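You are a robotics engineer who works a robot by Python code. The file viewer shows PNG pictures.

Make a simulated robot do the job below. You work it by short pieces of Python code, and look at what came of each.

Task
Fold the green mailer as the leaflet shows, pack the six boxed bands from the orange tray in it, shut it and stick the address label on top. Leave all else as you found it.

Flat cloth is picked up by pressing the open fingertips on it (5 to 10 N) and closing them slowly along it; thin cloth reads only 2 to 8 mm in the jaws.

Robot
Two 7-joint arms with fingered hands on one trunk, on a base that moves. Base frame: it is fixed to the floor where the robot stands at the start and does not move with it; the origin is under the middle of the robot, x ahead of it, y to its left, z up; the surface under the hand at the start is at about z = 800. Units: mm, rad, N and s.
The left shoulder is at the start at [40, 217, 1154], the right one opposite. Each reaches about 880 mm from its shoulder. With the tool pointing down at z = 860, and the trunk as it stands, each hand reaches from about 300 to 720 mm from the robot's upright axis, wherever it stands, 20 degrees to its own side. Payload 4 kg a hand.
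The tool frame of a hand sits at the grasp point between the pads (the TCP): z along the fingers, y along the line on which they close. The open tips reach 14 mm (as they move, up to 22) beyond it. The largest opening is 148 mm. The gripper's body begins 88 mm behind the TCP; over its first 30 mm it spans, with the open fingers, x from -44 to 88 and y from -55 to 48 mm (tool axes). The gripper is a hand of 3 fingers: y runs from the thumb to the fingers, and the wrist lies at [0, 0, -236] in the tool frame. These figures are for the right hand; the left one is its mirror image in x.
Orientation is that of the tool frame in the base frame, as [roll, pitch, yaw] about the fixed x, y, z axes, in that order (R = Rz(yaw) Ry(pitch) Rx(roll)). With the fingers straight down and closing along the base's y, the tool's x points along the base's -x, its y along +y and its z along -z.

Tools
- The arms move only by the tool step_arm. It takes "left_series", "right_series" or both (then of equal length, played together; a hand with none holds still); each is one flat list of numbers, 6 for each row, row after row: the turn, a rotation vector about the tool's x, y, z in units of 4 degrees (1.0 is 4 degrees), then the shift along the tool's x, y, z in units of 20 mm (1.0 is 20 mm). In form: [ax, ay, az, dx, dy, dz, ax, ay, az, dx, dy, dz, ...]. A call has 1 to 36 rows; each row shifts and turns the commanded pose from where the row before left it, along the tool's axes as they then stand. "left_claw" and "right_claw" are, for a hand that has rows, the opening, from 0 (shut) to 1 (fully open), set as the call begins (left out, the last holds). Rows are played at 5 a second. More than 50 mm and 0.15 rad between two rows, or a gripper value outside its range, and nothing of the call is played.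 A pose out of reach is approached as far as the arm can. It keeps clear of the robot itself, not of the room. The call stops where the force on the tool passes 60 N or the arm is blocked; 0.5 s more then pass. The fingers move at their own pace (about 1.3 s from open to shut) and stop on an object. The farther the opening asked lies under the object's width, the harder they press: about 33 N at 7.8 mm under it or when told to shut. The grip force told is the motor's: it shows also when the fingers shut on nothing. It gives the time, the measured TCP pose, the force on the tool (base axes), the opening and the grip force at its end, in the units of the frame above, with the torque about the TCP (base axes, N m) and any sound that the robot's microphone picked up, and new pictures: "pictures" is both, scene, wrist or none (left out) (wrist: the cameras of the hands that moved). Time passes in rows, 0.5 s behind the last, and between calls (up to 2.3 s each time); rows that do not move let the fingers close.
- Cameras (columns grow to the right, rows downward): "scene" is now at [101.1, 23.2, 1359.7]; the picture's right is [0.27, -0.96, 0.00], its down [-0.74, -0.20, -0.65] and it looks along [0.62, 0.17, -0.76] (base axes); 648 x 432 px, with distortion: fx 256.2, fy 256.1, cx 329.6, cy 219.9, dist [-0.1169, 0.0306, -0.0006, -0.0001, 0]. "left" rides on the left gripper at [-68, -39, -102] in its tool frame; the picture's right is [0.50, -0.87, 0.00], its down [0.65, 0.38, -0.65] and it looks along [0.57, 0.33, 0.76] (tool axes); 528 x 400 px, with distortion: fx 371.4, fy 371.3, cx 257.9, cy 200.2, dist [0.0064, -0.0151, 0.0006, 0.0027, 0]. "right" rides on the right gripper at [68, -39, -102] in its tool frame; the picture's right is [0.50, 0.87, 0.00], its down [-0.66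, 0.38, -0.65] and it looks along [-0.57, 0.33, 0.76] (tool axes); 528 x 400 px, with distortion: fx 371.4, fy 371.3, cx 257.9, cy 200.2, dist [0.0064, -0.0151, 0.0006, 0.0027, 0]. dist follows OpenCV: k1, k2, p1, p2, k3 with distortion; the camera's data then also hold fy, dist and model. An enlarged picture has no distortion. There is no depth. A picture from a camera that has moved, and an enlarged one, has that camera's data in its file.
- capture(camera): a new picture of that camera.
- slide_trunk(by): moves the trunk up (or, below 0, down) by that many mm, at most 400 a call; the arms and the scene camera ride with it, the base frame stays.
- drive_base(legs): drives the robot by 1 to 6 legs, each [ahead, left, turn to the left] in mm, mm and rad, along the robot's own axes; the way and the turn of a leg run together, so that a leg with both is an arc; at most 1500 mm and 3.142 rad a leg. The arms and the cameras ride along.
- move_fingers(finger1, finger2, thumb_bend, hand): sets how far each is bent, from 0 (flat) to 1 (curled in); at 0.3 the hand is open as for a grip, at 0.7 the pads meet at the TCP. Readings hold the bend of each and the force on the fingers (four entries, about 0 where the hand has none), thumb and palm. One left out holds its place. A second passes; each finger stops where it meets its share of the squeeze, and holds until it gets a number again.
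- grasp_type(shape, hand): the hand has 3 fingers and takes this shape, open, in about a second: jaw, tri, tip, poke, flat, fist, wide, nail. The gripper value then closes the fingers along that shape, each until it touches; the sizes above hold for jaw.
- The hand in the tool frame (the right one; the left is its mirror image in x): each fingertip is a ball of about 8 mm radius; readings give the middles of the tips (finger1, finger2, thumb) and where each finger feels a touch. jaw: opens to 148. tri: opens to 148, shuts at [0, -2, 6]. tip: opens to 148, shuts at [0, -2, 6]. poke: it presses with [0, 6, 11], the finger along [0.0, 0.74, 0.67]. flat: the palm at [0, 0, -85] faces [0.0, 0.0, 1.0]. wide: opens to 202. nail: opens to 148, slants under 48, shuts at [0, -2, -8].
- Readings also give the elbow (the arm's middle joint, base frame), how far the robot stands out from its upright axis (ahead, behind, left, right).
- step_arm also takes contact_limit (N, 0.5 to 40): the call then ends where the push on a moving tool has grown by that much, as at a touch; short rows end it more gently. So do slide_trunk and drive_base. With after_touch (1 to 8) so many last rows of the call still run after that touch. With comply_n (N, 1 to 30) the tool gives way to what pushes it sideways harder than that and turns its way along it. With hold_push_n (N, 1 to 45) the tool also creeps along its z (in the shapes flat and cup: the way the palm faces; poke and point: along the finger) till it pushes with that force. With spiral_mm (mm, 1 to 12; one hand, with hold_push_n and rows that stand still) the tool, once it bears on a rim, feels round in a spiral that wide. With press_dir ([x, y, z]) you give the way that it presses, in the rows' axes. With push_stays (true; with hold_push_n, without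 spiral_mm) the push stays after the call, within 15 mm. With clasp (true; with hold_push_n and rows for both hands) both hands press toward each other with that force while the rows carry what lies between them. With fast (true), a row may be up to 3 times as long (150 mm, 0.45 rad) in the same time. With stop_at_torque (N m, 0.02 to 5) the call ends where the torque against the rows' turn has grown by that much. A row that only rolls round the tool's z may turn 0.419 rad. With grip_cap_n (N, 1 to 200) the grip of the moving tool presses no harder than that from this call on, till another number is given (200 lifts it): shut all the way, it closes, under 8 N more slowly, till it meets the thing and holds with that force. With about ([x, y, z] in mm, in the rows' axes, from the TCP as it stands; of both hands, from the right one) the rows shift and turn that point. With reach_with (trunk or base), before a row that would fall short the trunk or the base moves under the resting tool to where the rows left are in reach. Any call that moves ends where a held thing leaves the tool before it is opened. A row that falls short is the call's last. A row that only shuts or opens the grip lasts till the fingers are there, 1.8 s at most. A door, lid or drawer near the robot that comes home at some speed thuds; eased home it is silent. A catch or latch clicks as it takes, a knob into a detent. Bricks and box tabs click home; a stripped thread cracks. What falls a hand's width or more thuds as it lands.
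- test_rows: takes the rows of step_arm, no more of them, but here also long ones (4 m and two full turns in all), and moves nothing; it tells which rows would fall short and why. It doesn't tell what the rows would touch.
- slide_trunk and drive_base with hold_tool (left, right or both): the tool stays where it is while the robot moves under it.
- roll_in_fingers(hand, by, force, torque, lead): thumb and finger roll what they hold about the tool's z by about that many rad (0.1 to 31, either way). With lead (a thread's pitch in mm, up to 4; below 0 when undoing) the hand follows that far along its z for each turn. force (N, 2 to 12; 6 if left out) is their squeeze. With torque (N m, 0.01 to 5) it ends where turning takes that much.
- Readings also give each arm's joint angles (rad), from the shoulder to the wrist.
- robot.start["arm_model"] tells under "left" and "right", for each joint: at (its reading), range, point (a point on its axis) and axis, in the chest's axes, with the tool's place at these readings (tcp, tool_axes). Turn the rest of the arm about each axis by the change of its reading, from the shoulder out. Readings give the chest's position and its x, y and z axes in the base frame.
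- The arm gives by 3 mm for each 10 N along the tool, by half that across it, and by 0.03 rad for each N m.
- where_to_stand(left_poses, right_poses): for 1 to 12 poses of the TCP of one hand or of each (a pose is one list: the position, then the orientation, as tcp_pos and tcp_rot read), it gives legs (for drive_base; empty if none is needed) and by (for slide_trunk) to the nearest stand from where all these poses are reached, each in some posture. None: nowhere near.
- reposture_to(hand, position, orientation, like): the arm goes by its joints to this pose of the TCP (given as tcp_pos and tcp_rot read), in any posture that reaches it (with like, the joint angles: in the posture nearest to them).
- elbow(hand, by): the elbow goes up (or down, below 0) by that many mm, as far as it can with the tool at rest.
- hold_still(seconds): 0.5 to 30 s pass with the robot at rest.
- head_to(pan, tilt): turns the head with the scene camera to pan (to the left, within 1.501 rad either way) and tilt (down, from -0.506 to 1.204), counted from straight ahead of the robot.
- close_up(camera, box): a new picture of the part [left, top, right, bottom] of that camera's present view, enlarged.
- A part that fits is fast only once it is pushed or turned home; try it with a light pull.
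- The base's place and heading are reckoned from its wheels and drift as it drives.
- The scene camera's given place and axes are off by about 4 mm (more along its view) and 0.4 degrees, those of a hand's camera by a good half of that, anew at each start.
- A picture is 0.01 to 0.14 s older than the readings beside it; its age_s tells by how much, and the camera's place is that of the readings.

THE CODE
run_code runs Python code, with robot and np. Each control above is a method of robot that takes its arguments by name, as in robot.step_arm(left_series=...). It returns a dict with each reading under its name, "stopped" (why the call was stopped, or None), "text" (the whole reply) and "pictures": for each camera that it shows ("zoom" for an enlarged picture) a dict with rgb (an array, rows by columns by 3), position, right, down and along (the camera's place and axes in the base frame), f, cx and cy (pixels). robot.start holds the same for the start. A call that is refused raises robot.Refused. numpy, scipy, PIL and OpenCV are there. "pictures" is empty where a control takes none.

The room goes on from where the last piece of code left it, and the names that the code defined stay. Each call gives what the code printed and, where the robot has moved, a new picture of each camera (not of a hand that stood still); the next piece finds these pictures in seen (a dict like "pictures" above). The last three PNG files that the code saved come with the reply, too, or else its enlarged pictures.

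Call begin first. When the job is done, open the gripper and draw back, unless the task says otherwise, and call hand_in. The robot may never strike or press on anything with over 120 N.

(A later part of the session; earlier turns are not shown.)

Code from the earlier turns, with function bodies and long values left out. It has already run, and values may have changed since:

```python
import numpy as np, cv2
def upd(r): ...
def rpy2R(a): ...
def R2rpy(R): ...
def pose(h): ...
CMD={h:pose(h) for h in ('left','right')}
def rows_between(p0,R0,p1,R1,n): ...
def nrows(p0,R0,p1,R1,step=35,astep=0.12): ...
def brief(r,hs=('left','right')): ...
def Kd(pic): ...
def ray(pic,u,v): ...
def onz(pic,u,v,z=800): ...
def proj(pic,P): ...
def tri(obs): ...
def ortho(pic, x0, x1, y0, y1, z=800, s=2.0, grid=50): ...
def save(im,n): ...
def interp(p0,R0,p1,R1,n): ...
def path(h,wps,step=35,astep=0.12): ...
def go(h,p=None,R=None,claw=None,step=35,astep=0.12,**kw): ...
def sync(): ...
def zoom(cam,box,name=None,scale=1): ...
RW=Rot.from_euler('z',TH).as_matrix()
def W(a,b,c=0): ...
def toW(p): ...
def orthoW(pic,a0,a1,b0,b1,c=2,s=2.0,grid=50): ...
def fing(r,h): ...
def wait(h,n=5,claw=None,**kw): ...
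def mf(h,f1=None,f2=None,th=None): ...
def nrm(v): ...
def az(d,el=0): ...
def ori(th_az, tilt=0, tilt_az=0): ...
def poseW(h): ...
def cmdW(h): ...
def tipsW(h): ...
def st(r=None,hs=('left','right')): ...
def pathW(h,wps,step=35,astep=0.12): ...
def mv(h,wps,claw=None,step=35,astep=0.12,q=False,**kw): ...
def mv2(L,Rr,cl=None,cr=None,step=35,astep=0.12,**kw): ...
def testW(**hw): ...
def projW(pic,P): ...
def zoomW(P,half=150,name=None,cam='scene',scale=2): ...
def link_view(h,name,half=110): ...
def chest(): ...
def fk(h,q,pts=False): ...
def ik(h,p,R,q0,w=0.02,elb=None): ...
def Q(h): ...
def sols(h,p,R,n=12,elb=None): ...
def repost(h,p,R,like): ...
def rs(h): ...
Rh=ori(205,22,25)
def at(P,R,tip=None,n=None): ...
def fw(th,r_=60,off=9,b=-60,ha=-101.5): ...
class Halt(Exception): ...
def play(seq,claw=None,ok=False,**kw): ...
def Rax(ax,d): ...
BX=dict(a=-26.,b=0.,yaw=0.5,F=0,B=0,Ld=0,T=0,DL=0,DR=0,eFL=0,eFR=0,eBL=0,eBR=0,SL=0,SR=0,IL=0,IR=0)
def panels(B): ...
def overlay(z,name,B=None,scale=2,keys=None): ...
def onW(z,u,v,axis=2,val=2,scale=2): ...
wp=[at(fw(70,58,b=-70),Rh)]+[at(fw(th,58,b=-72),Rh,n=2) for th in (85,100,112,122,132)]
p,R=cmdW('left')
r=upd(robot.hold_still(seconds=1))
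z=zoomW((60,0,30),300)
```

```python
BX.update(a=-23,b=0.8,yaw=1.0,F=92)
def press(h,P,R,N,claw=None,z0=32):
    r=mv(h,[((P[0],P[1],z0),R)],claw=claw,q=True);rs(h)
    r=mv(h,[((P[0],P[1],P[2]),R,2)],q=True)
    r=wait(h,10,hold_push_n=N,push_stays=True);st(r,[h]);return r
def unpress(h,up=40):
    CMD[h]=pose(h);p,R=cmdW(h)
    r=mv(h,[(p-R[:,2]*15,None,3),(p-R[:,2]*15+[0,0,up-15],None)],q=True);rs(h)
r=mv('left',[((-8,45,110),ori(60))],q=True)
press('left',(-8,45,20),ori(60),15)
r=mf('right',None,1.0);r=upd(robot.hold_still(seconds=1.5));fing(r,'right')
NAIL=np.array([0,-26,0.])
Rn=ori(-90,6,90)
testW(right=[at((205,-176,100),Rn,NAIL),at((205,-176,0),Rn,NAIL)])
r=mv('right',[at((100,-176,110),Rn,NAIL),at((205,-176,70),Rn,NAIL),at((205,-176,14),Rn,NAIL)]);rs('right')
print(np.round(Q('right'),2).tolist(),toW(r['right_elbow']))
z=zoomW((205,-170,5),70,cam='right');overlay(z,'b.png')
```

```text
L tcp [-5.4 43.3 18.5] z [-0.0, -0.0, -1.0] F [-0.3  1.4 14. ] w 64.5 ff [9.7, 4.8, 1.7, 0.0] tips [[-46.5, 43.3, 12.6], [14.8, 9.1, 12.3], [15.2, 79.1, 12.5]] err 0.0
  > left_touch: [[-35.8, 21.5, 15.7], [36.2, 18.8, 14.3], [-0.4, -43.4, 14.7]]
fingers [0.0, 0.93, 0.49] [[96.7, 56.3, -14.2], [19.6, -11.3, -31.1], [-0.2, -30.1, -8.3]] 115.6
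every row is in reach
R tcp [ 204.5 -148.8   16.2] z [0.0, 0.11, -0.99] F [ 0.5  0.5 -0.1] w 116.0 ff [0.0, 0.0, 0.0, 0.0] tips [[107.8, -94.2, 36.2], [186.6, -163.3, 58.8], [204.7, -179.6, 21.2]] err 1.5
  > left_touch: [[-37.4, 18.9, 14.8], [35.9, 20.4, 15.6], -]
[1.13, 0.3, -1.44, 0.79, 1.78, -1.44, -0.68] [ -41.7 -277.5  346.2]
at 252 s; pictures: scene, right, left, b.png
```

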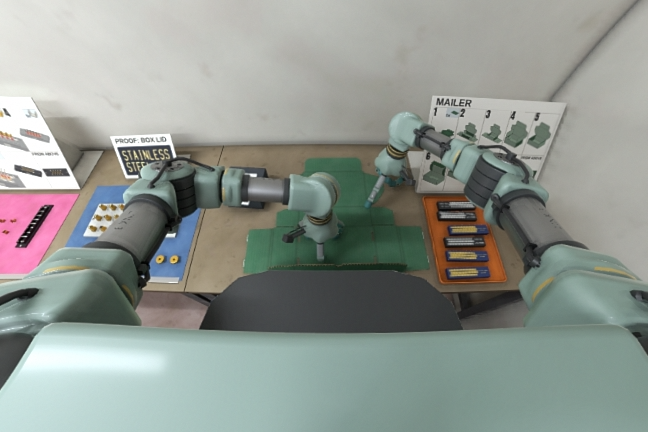

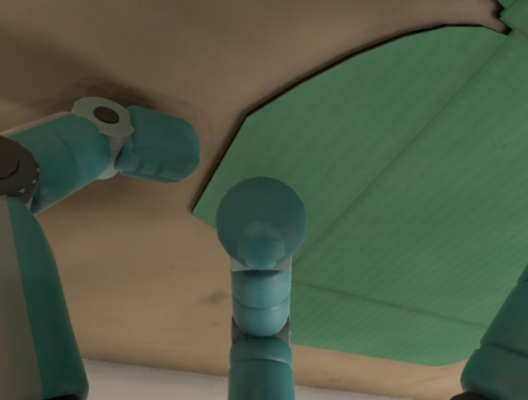

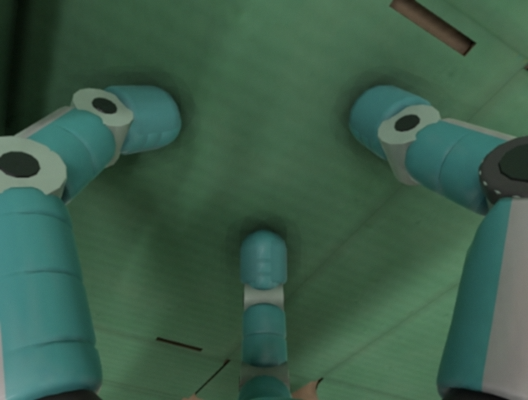

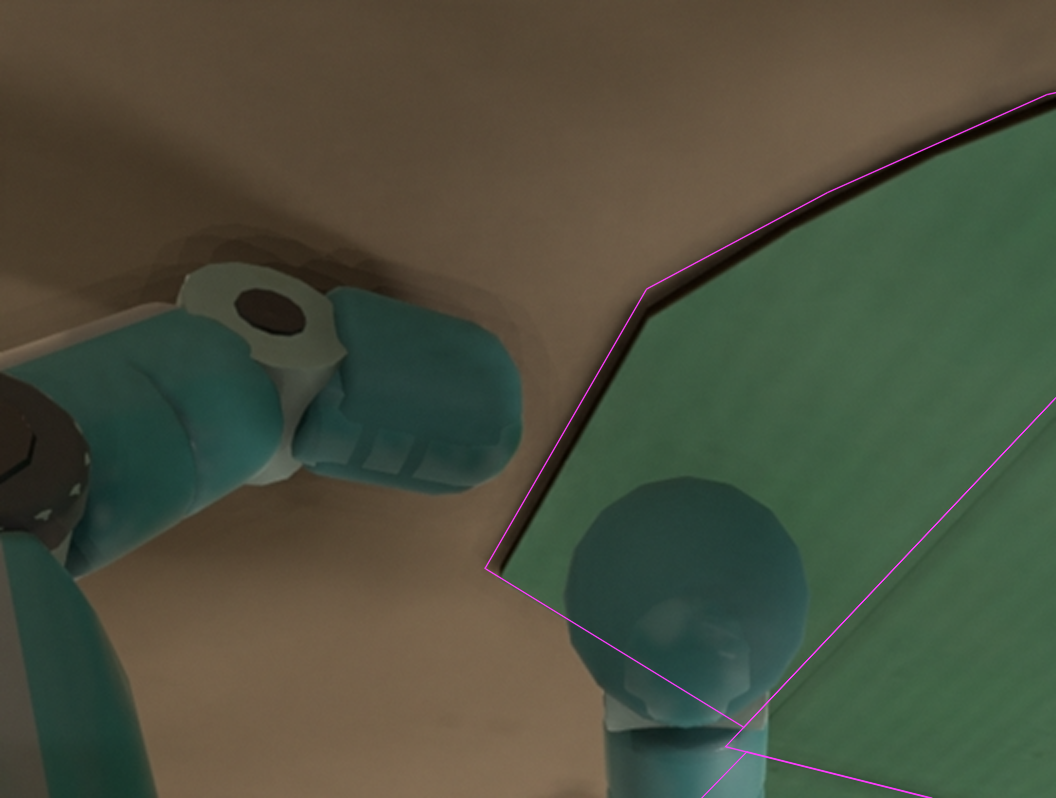

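```python
def ptW(h,t): p,R=poseW(h);return p+R@np.array(t,float)
def touchW(r,h):
    t=r.get(h+'_touch')
    return None if not t else [None if x is None else (x,np.round(ptW(h,x),1).tolist()) for x in t]
r=mv('right',[at((205,-172,4),Rn,NAIL,n=2)],q=True)
r=wait('right',8,hold_push_n=3);st(r,['right']);print(touchW(r,'right'),ptW('right',NAIL))
for i in range(5):
    p,R=cmdW('right')
    r=mv('right',[(p+[0,3,0],None,2),(None,None,2)],hold_push_n=3,q=True)
    print(ptW('right',NAIL),np.array(r['right_ft_force'])@RW,r['right_finger forces'][4],touchW(r,'right'))
z=zoomW((205,-165,5),50,cam='right',name='b.png')
```

```text
R tcp [ 205.1 -144.7    0.7] z [-0.01, 0.1, -0.99] F [ 0.1 -0.2  1. ] w 115.5 ff [0.0, 0.0, 2.5, 0.0] tips [[108.6, -90.1, 21.3], [187.5, -159.1, 43.5], [204.8, -175.7, 6.6]] err 0.0
  > left_touch: [[-27.2, 16.9, 13.0], [26.9, 18.2, 13.1], [-1.8, -39.6, 14.0]]
  > right_touch: [-, -, [-0.1, -31.0, -0.7]]
[None, None, ([-0.1, -31.0, -0.7], [205.1, -175.6, -1.8])] [ 205.  -170.6   -2. ]
[ 204.3 -167.1   -0.3] [-0.4 -1.5  2. ] 2.6 [None, None, ([0.4, -30.6, -1.0], [203.9, -171.8, 0.2])]
[ 203.4 -165.    -1.4] [ 0.4 -2.2  1.7] 2.5 [None, None, ([-0.7, -31.1, -1.0], [204.1, -170.2, -1.0])]
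[ 204.2 -160.9   -0.5] [ 0.2 -1.   3.5] 2.3 [None, None, ([-0.6, -31.3, -0.6], [204.8, -166.2, -0.5])]
[ 205.  -160.6   -0. ] [-1.2 -2.2  3.2] 4.4 [None, None, ([-0.4, -28.2, -2.0], [205.4, -163.0, 1.7])]
[ 205.9 -158.3    1. ] [ 0.9 -4.3  4. ] 5.6 [None, None, ([1.0, -29.1, -1.4], [204.9, -161.5, 2.1])]
at 260 s; pictures: scene, right, left, b.png
```

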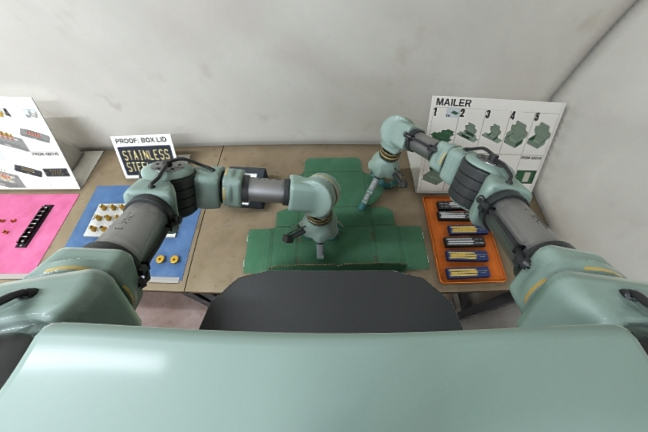

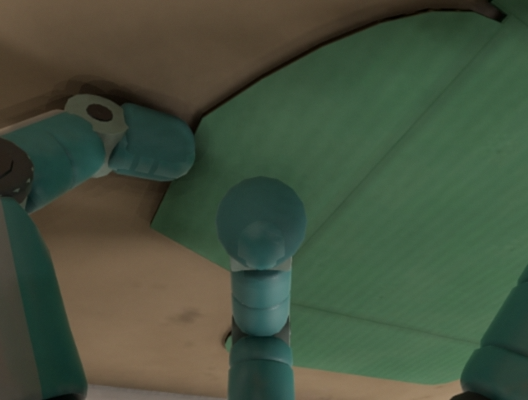

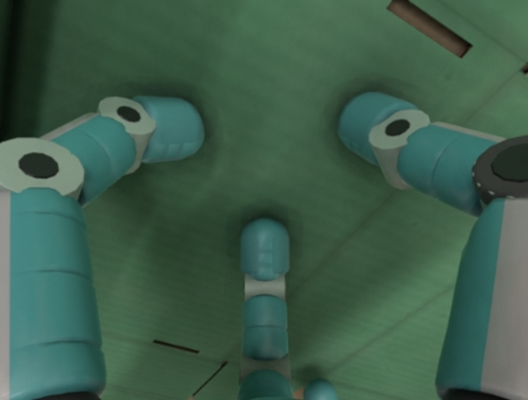

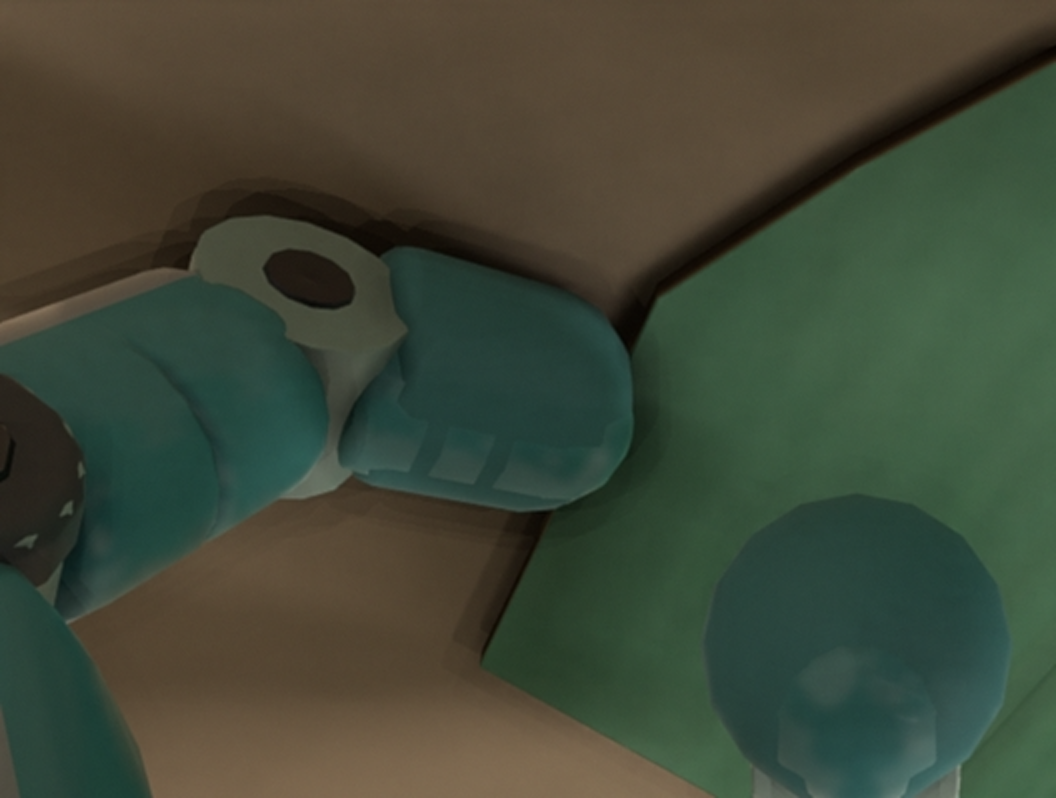

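```python
for i in range(4):
    p,R=cmdW('right')
    r=mv('right',[(p+[0,0.3,4],None,2),(None,None,2)],q=True)
    print(ptW('right',NAIL),np.array(r['right_ft_force'])@RW,r['right_finger forces'][4],touchW(r,'right'))
st()
z=zoomW((205,-165,15),60,cam='right',name='b.png')
```

```text
[ 205.1 -156.9    3.4] [-0.1 -3.5 -0.5] 3.5 [None, None, ([3.1, -29.2, 0.0], [202.0, -160.1, 3.1])]
[ 205.4 -157.     7.1] [-0.2 -3.3 -0.6] 3.2 [None, None, ([4.4, -29.4, 1.1], [201.0, -160.2, 5.7])]
[ 204.7 -156.8   10.1] [ 0.7 -3.2 -1.3] 3.5 [None, None, ([5.8, -29.1, 0.8], [198.9, -159.8, 9.0])]
[ 205.1 -156.    14.3] [-0.4 -2.4 -0.2] 2.6 [None, None, ([4.7, -29.0, 0.9], [200.4, -158.9, 13.1])]
L tcp [-5.1 44.1 16.8] z [0.01, 0.0, -1.0] F [-0.9  2.7 16. ] w 60.0 ff [4.8, 5.0, 6.6, 0.0] tips [[-37.9, 45.0, 12.3], [11.6, 15.2, 13.0], [12.7, 75.6, 12.0]] err 1.9
R tcp [ 205.2 -130.1   16.9] z [-0.01, 0.1, -0.99] F [-0.2 -2.1 -0.9] w 118.0 ff [0.0, 0.0, 2.6, 0.1] tips [[108.7, -75.4, 37.3], [187.6, -144.4, 59.8], [205.2, -164.1, 20.0]] err 3.0
  > left_touch: [[-27.5, 16.4, 13.7], [26.6, 18.2, 13.2], [-1.4, -39.7, 14.6]]
  > right_touch: [-, -, [4.7, -29.0, 0.9]]
at 264 s; pictures: scene, right, b.png
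```

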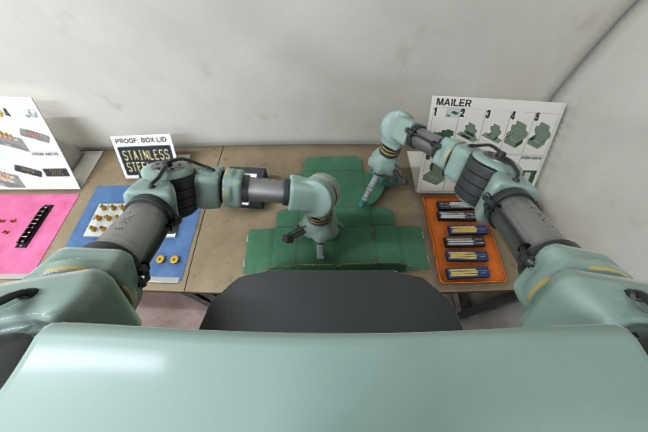

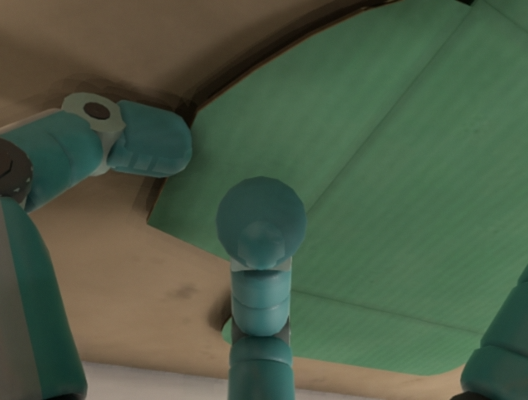

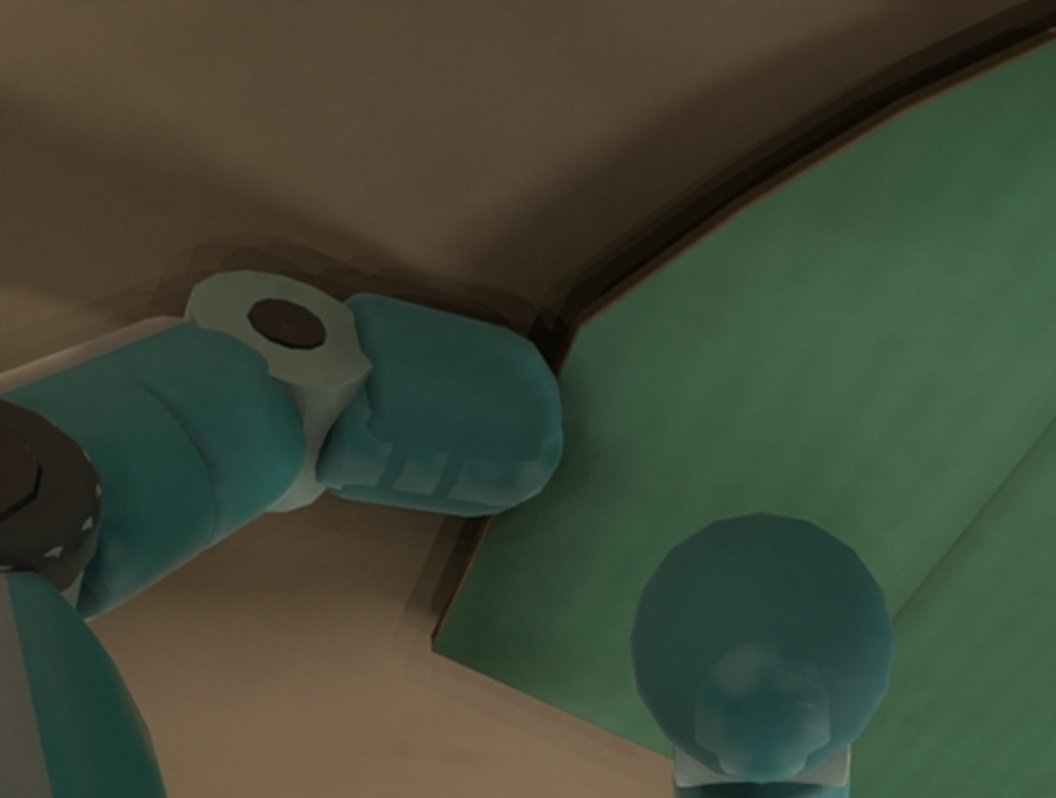

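```python
NL=np.array([0,-29,0.5])
def Fw(r,h): return np.array(r.get(h+'_mean force',r[h+'_ft_force']))@RW
def cpt(h,t): p,R=cmdW(h);return p+R@np.array(t,float),R
tilt=6
for i in range(6):
    P,R=cpt('right',NL)
    Fb=-Fw(r,'right')[1]
    db=np.clip((3.0-Fb)*1.0,-1,2)+0.4
    tilt+=3
    r=mv('right',[at(P+[-0.5,db,4],ori(-90,tilt,90),NL,n=2),(None,None,3)],q=True)
    print(ptW('right',NL),Fw(r,'right'),r['right_finger forces'],touchW(r,'right'))
    if r['right_finger forces'][4]<0.5: break
st()
z=zoomW((205,-150,35),70,cam='right',name='b.png')
z=zoomW((150,-80,25),200);overlay(z,'a.png')
```

```text
[ 204.6 -156.6   19.8] [ 0.5 -3.6 -0.5] [0.0, 0.0, 0.0, 0.0, 3.7, 0.0] [None, None, ([5.0, -30.4, 1.2], [199.6, -157.9, 18.9])]
[ 203.7 -154.8   24.5] [ 0.3 -0.3  0.1] [0.0, 0.0, 0.0, 0.0, 0.0, 0.0] None
L tcp [-5.1 44.1 16.8] z [0.01, -0.0, -1.0] F [ 0.1  1.6 15.9] w 59.9 ff [4.6, 4.7, 6.7, 0.0] tips [[-37.9, 45.0, 12.3], [11.6, 15.2, 13.0], [14.2, 77.3, 11.1]] err 1.9
R tcp [ 203.7 -126.5   31.1] z [0.0, 0.21, -0.98] F [ 0.3 -0.3  0.1] w 115.7 ff [0.0, 0.0, 0.0, 0.0] tips [[106.9, -74.4, 56.4], [185.7, -145.4, 72.0], [203.8, -158.0, 32.9]] err 4.3
  > left_touch: [[-26.9, 17.6, 12.6], [27.0, 18.5, 13.6], [-2.2, -40.7, 14.5]]
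at 266 s; pictures: scene, right, b.png, a.png
```

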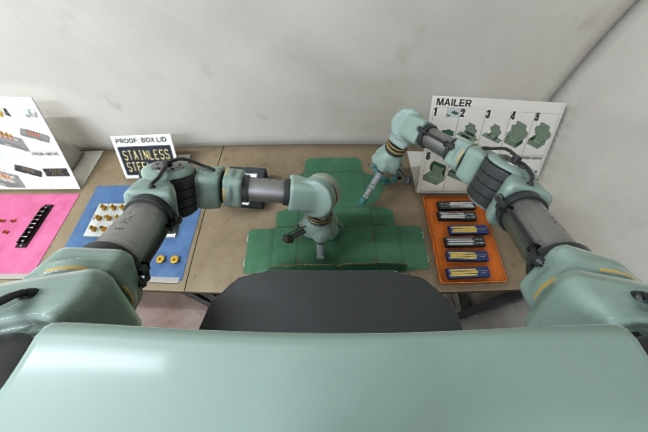

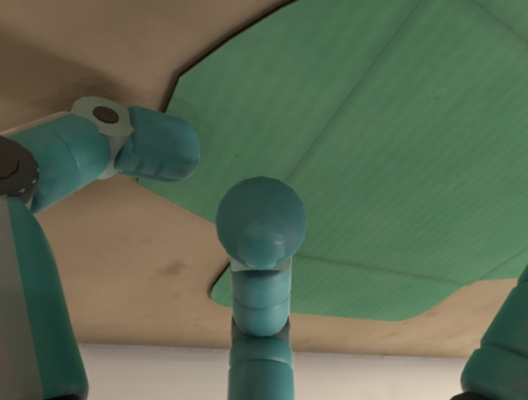

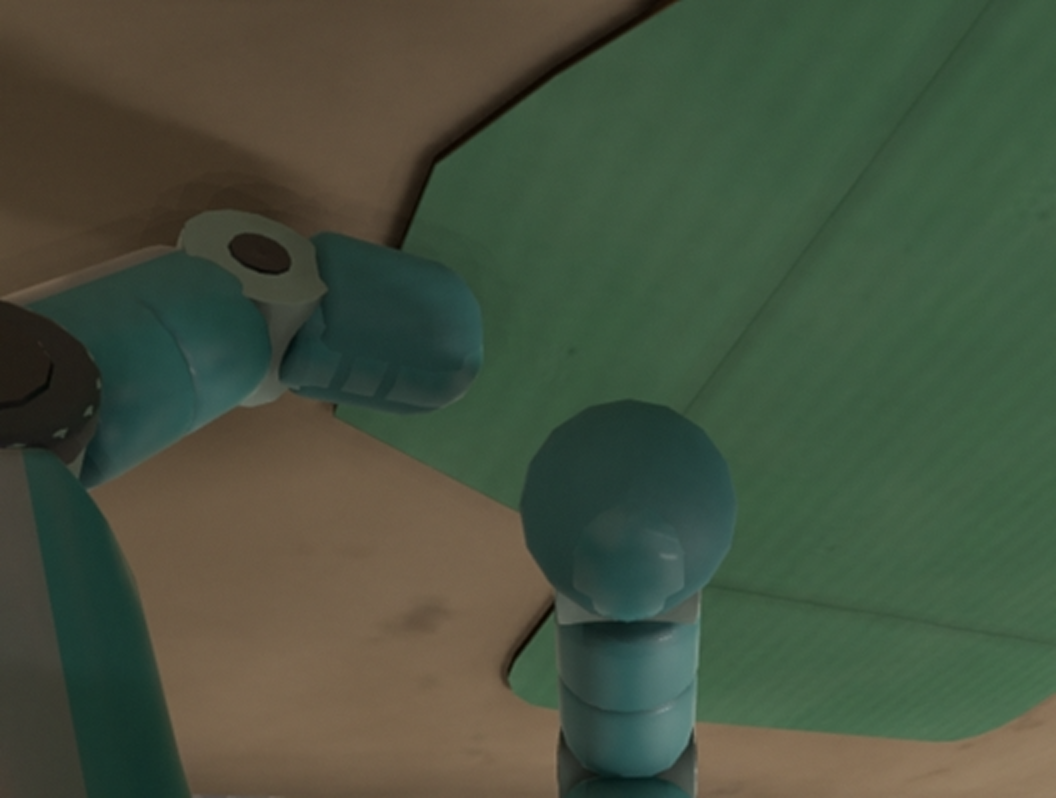

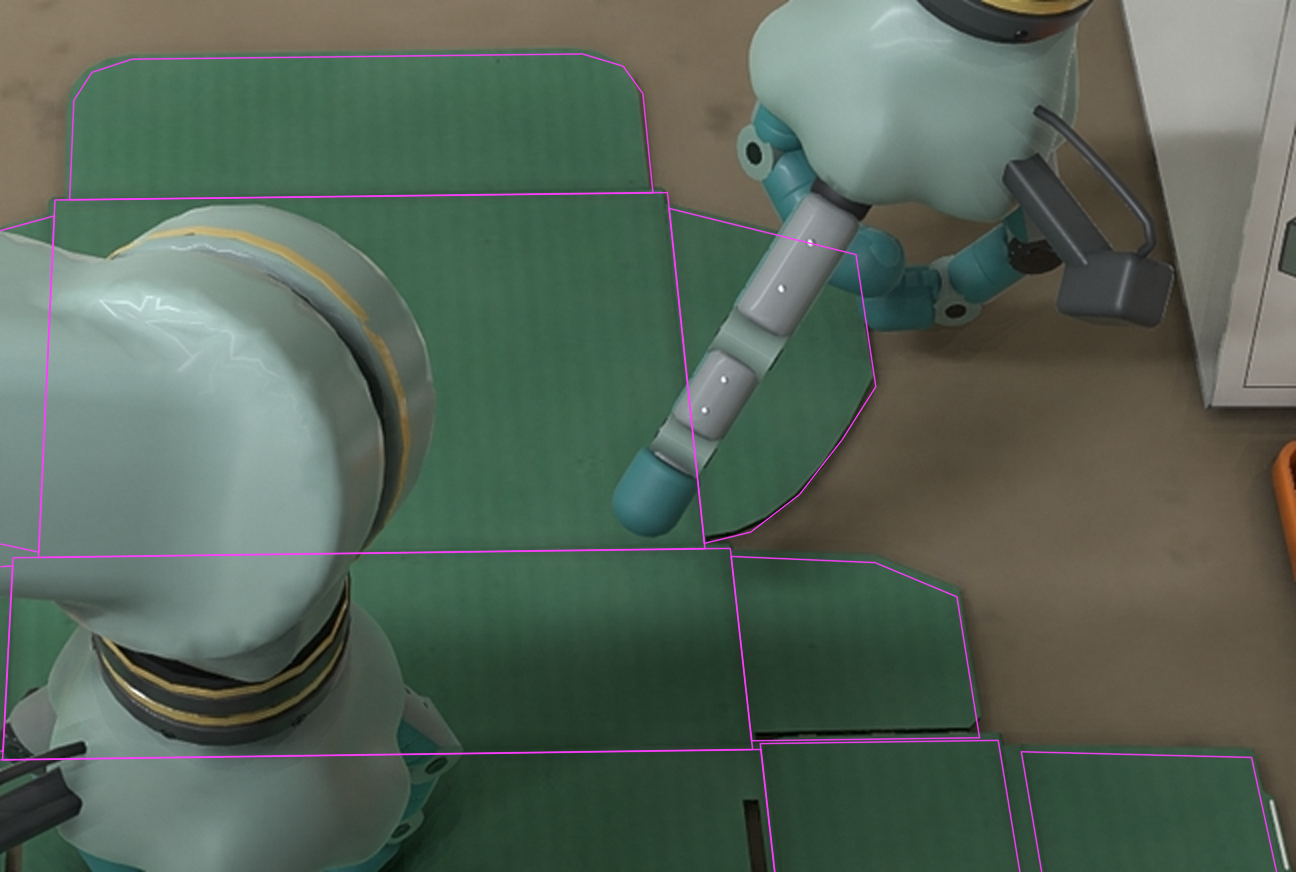

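```python
rs('right')
r=mv('right',[at((205,-160,55),ori(-90),NAIL)],q=True)
unpress('left',30)
r=mv('left',[((-8,40,45),ori(60))],claw=0.55,q=True);r=wait('left',3)
r=upd(robot.slide_trunk(by=-50,hold_tool='both'));rs('left');rs('right')
press('left',(-2,30,20),ori(60),18)
Rn=ori(-18,0,0)
testW(right=[at((266,-125,50),Rn,NAIL),at((266,-125,0),Rn,NAIL)])
r=mv('right',[at((266,-125,50),Rn,NAIL),at((266,-125,14),Rn,NAIL)]);rs('right')
print(np.round(Q('right'),2).tolist(),toW(r['right_elbow']))
z=zoomW((255,-122,5),70,cam='right');overlay(z,'b.png')
```

```text
L tcp [-6.2 44.4 18.4] z [0.0, 0.0, -1.0] F [-0.  -0.6  1.4] w 68.6 ff [2.0, 0.0, 0.0, 0.0] tips [[-48.6, 45.4, 11.3], [15.1, 8.0, 12.3], [13.5, 80.4, 12.4]] err 0.0
R tcp [ 203.3 -134.6   53.2] z [0.0, 0.0, -1.0] F [ 1.   0.2 -0.5] w 115.7 ff [0.0, 0.1, 0.1, 0.1] tips [[106.6, -78.3, 67.3], [185.4, -144.6, 97.1], [203.4, -165.0, 61.5]] err 2.5
STOPPED stopped in row 3 (left hand): the held thing left the tool; the commanded pose is now the measured one
  > left_touch: [[-36.5, 22.1, 14.8], -, -]
Traceback (most recent call last):
  File "code35", line 4, in <module>
    unpress('left',30)
    ~~~~~~~^^^^^^^^^^^
  File "code31", line 9, in unpress
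    r=mv(h,[(p-R[:,2]*15,None,3),(p-R[:,2]*15+[0,0,up-15],None)],q=True);rs(h)
  File "code12", line 25, in mv
    r=play({h:pathW(h,wps,step,astep)},{h:claw},**kw)
  File "code24", line 13, in play
    if not ok and not kw.get('contact_limit'): st(res);raise Halt('stopped')
                                                       ^^^^^^^^^^^^^^^^^^^^^
Halt: stopped
at 268 s; pictures: scene, right, left
```

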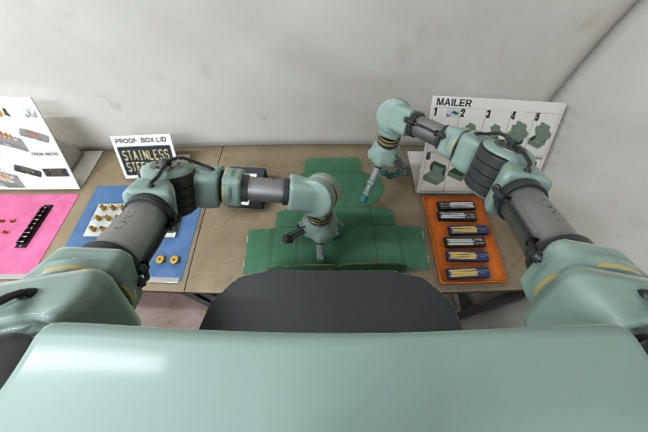

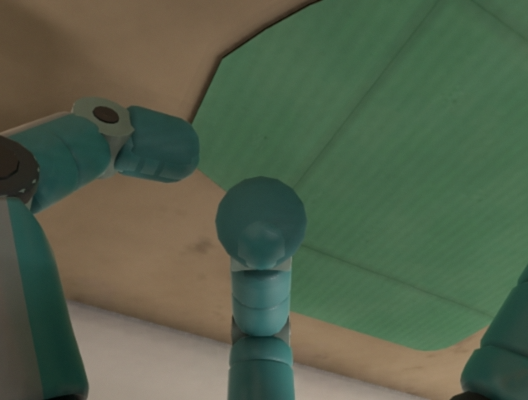

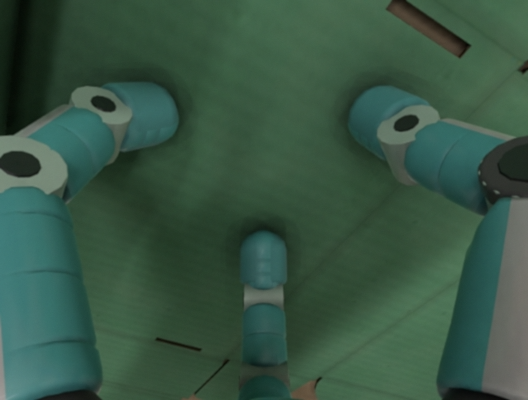

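```python
def unpress(h,up=40):
    CMD[h]=pose(h);p,R=cmdW(h)
    for i in range(3):
        r=mv(h,[(p-R[:,2]*15,None,3),(p-R[:,2]*15+[0,0,up-15],None)],q=True,ok=True)
        if not r['stopped']: break
    rs(h)
unpress('left',30)
r=mv('left',[((-2,40,45),ori(60))],claw=0.55,q=True);r=wait('left',3)
r=upd(robot.slide_trunk(by=-50,hold_tool='both'));rs('left');rs('right')
press('left',(-2,30,20),ori(60),18)
Rn=ori(-18,0,0)
testW(right=[at((266,-125,50),Rn,NAIL),at((266,-125,0),Rn,NAIL)])
r=mv('right',[at((266,-125,50),Rn,NAIL),at((266,-125,14),Rn,NAIL)]);rs('right')
print(np.round(Q('right'),2).tolist(),toW(r['right_elbow']))
z=zoomW((255,-122,5),70,cam='right');overlay(z,'b.png')
```

```text
L tcp [-3.1 30.1 18.5] z [-0.0, -0.01, -1.0] F [-1.2  1.9 16.4] w 81.5 ff [8.5, 9.5, 1.5, 0.0] tips [[-53.0, 30.2, 12.9], [20.1, -11.0, 13.2], [21.8, 71.4, 11.9]] err 0.0
  > left_touch: [[-43.2, 22.5, 15.6], [43.1, 22.1, 15.1], [-0.9, -54.6, 14.2]]
right hand would fall short: row 2 (row 2: the arm is stretched; short by 5.0 mm and 0.0 rad; the last pose is in reach with the trunk moved by -50.0 mm; with reach_with the robot looks for a place from which the rows are in reach)
R tcp [ 243.4 -117.2   12.8] z [-0.01, -0.0, -1.0] F [ 0.7 -0.2 -0.2] w 115.7 ff [0.0, 0.0, 0.0, 0.1] tips [[160.0, -191.8, 27.5], [247.5, -137.2, 56.8], [272.4, -126.5, 21.0]] err 2.4
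  > left_touch: [[-44.7, 22.8, 15.3], [45.0, 23.5, 14.9], [-1.2, -53.3, 13.9]]
[1.23, 0.03, -1.35, 0.36, 1.72, -1.58, -2.02] [ -21.8 -179.   327.1]
at 283 s; pictures: scene, right, left, b.png
```

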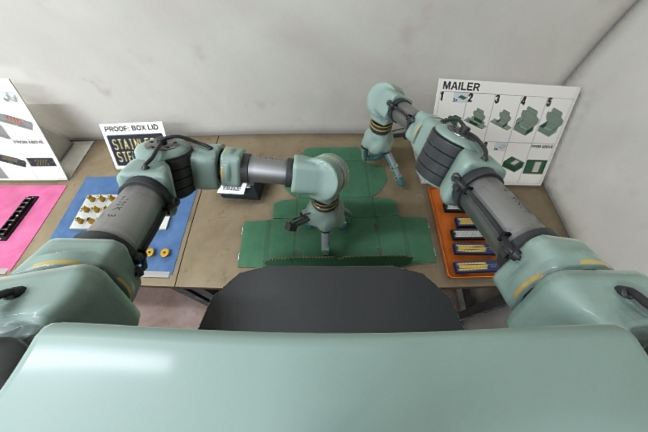

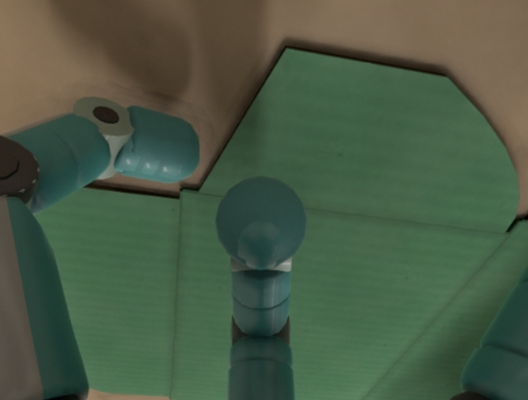

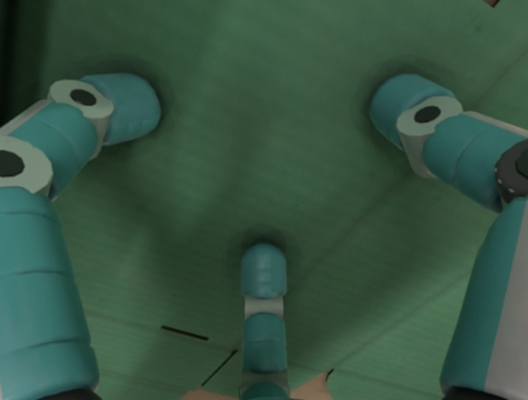

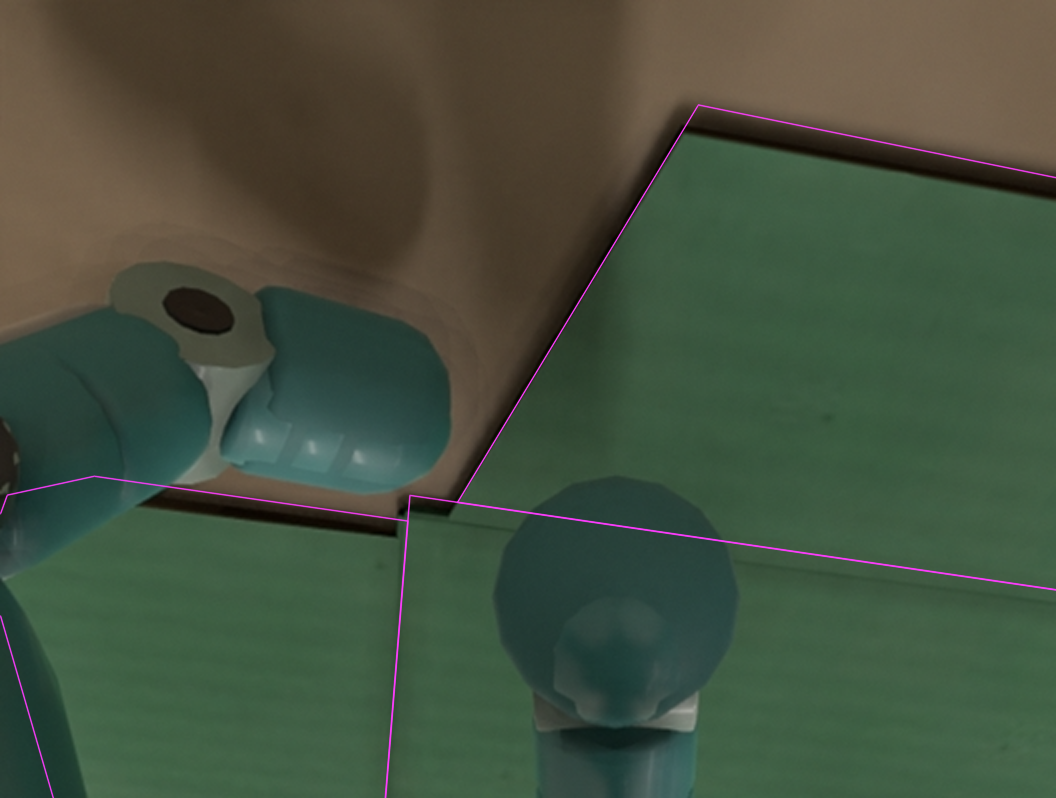

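```python
r=upd(robot.slide_trunk(by=-60,hold_tool='both'));rs('right');st()
r=mv('right',[at((264,-123.5,3),Rn,NAIL,n=3)],q=True)
r=wait('right',8,hold_push_n=3);st(r,['right']);print(touchW(r,'right'),ptW('right',NAIL))
d=az(162)
for i in range(7):
    p,R=cmdW('right')
    r=mv('right',[(p+d*2.5,Rn,2),(None,None,2)],hold_push_n=3,q=True)
    print(ptW('right',NAIL),Fw(r,'right'),r['right_finger forces'][4],r['right_fingertips'][2],touchW(r,'right'))
    if -Fw(r,'right')@d>5: break
z=zoomW((255,-122,5),50,cam='right',name='b.png')
```

```text
L tcp [-3.  30.3 18.4] z [-0.01, -0.01, -1.0] F [-0.3  0.9 18. ] w 81.8 ff [9.3, 7.9, 1.3, 0.1] tips [[-51.3, 31.0, 13.7], [21.0, -13.5, 12.2], [21.7, 71.7, 11.8]] err 0.2
R tcp [ 243.  -117.1   14.1] z [-0.0, -0.0, -1.0] F [-0.1  0.  -0.4] w 115.7 ff [0.1, 0.0, 0.0, 0.1] tips [[159.5, -191.6, 28.6], [246.9, -137.0, 58.2], [271.9, -126.4, 22.5]] err 0.0
  > left_touch: [[-44.5, 24.4, 15.5], [45.0, 23.0, 15.8], [0.9, -53.7, 14.3]]
R tcp [ 239.1 -115.7    0.2] z [0.0, -0.0, -1.0] F [ 0.  -0.4  1.5] w 115.5 ff [0.0, 0.1, 3.4, 0.0] tips [[155.6, -190.2, 14.4], [242.9, -135.6, 44.2], [267.6, -125.3, 9.7]] err 0.0
  > left_touch: [[-43.9, 23.4, 14.7], [45.5, 22.9, 14.6], [-0.1, -52.7, 14.4]]
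  > right_touch: [-, -, [1.0, -26.6, -1.2]]
[None, None, ([1.0, -26.6, -1.2], [264.1, -124.9, 1.5])] [ 263.8 -123.7    0.3]
[ 260.  -123.    -0.6] [ 1.1 -0.8  2.6] 2.5 [0.3, -30.1, -9.4] [None, None, ([0.1, -27.1, -1.0], [261.0, -123.4, 0.4])]
[ 258.9 -121.4   -1.3] [1.1 0.1 3.7] 3.3 [0.3, -30.1, -9.4] [None, None, ([1.4, -27.7, -1.0], [260.1, -123.3, -0.3])]
[ 257.2 -122.6   -0.4] [1.9 0.  3.1] 4.5 [0.0, -31.1, -8.6] [None, None, ([-0.9, -27.1, -1.2], [258.5, -122.1, 0.8])]
[ 256.  -121.    -0.4] [ 3.3 -0.9  4.3] 5.8 [-0.1, -31.8, -7.8] [None, None, ([-0.2, -26.9, -1.9], [256.9, -121.1, 1.5])]
[ 253.4 -119.9    0.6] [ 5.2 -1.1  3.8] 6.8 [-0.7, -34.1, -8.0] [None, None, ([-0.1, -28.5, -2.0], [255.8, -120.6, 2.6])]
at 294 s; pictures: scene, right, b.png
```

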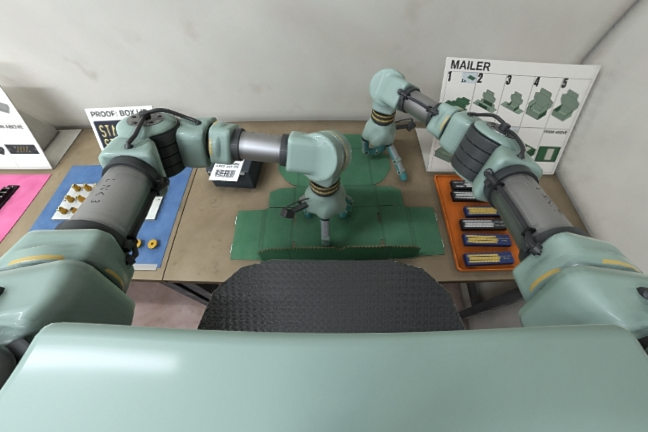

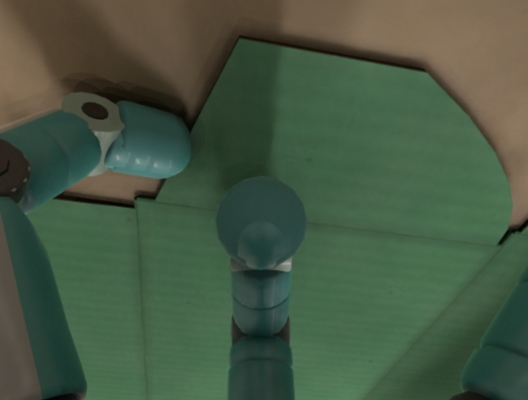

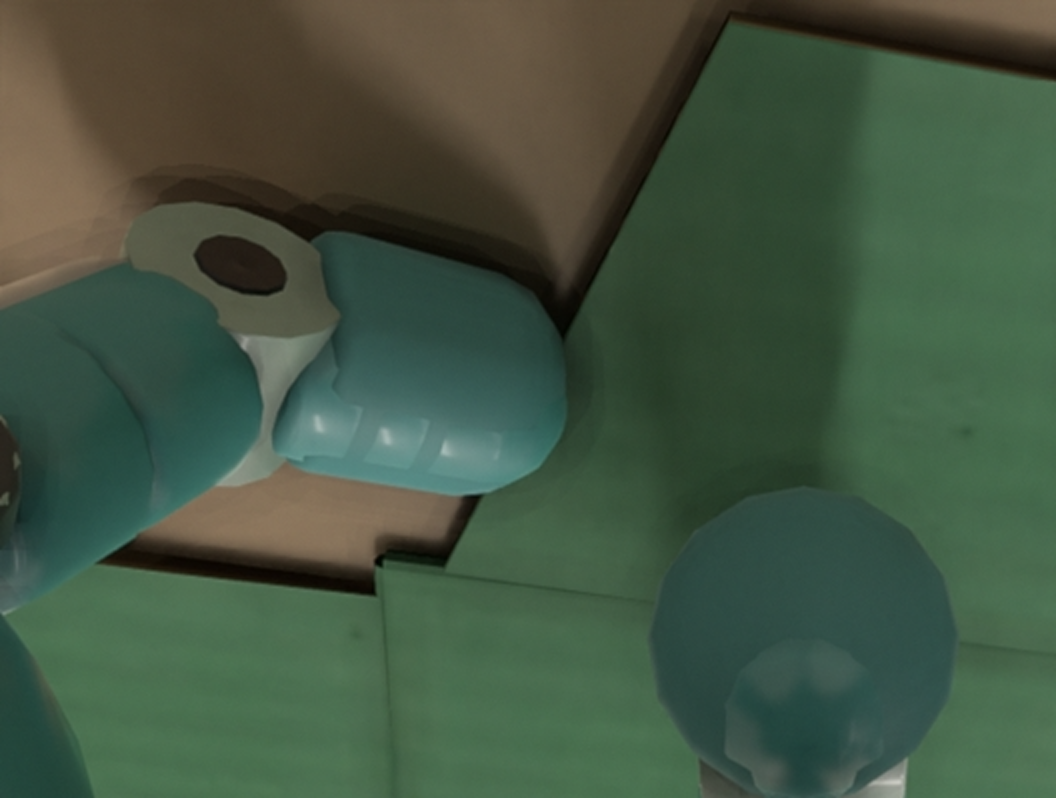

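```python
HB=np.array([51.,1.5])
def arc_step(h,tp,hinge,axis_u,dl,Nwant,r,R=None,gain=0.8,side=0):
    # hinge=(coordinate along axis_u, height); moves point tp by dl along the arc, correcting the radial push
    P,R0=cpt(h,tp);u=np.array(axis_u,float)
    M=ptW(h,tp);v=np.array([M@u-hinge[0],M[2]-hinge[1]]);rad=np.linalg.norm(v);e=v/rad
    er=e[0]*u+e[1]*np.array([0,0,1.]);et=-e[1]*u+e[0]*np.array([0,0,1.])
    F=Fw(r,h);dr=-np.clip((Nwant-F@er)*gain,-1.5,2.5)-dl*dl/2/rad
    r=mv(h,[at(P+et*dl+er*dr+side,R0 if R is None else R,tp,n=2),(None,None,3)],q=True)
    F=Fw(r,h)
    print(ptW(h,tp),'ang %.0f rad %.1f'%(np.degrees(np.arctan2(e[1],e[0])),rad),'N %.1f T %.1f'%(F@er,-F@et),F,r[h+'_finger forces'][:2],r[h+'_finger forces'][4],r.get(h+'_touch'))
    return r
for i in range(10):
    r=arc_step('right',NL,HB,[1,0,0],5,4.8,r)
    if r['right_finger forces'][4]<0.5: break
z=zoomW(ptW('right',NL),70,cam='right',name='b.png')
z=zoomW((150,-60,25),220);overlay(z,'a.png')
```

```text
[ 255.5 -119.8    1.9] ang -0 rad 205.2 N 3.3 T -0.3 [ 3.3 -1.2  0.3] [0.1, 0.1] 3.9 [None, None, [0.1, -30.6, -0.5]]
[ 254.1 -122.4    6.9] ang 0 rad 204.5 N 4.9 T 0.2 [ 4.9 -0.9 -0.2] [0.0, 0.1] 5.3 [None, None, [-0.3, -31.3, 1.1]]
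[ 254.  -121.1   11.2] ang 2 rad 203.2 N 4.8 T 0.2 [ 4.8 -0.7 -0. ] [0.0, 0.0] 4.5 [None, None, [0.8, -30.9, 1.0]]
[ 254.  -121.    17.1] ang 3 rad 203.2 N 3.8 T 0.5 [ 3.8 -1.3 -0.3] [0.1, 0.1] 3.9 [None, None, [-0.9, -29.7, 0.2]]
[ 252.3 -120.8   23. ] ang 4 rad 203.6 N 4.9 T 0.7 [ 5.  -1.5 -0.3] [0.1, 0.1] 5.0 [None, None, [-2.1, -31.2, 1.6]]
[ 252.6 -121.4   27.3] ang 6 rad 202.5 N 4.8 T 0.8 [ 4.9 -1.5 -0.3] [0.1, 0.0] 5.1 [None, None, [-1.0, -31.2, 2.2]]
[ 252.5 -120.7   32. ] ang 7 rad 203.3 N 4.6 T 0.5 [ 4.6 -1.4  0.1] [0.1, 0.0] 4.0 [None, None, [-1.7, -31.0, 2.3]]
[ 250.9 -120.9   36.6] ang 9 rad 203.8 N 5.0 T 0.8 [ 5.1 -1.3 -0.1] [0.0, 0.0] 5.0 [None, None, [-1.5, -30.4, 1.6]]
[ 248.8 -121.4   41.9] ang 10 rad 202.9 N 4.2 T 0.8 [ 4.3 -0.9 -0.1] [0.0, 0.0] 3.8 [None, None, [-2.9, -31.0, 2.1]]
[ 248.7 -122.4   48.1] ang 12 rad 201.9 N 4.6 T 0.9 [ 4.7 -0.9  0. ] [0.0, 0.0] 4.2 [None, None, [-2.7, -31.8, 2.2]]
at 308 s; pictures: scene, right, b.png, a.png
```

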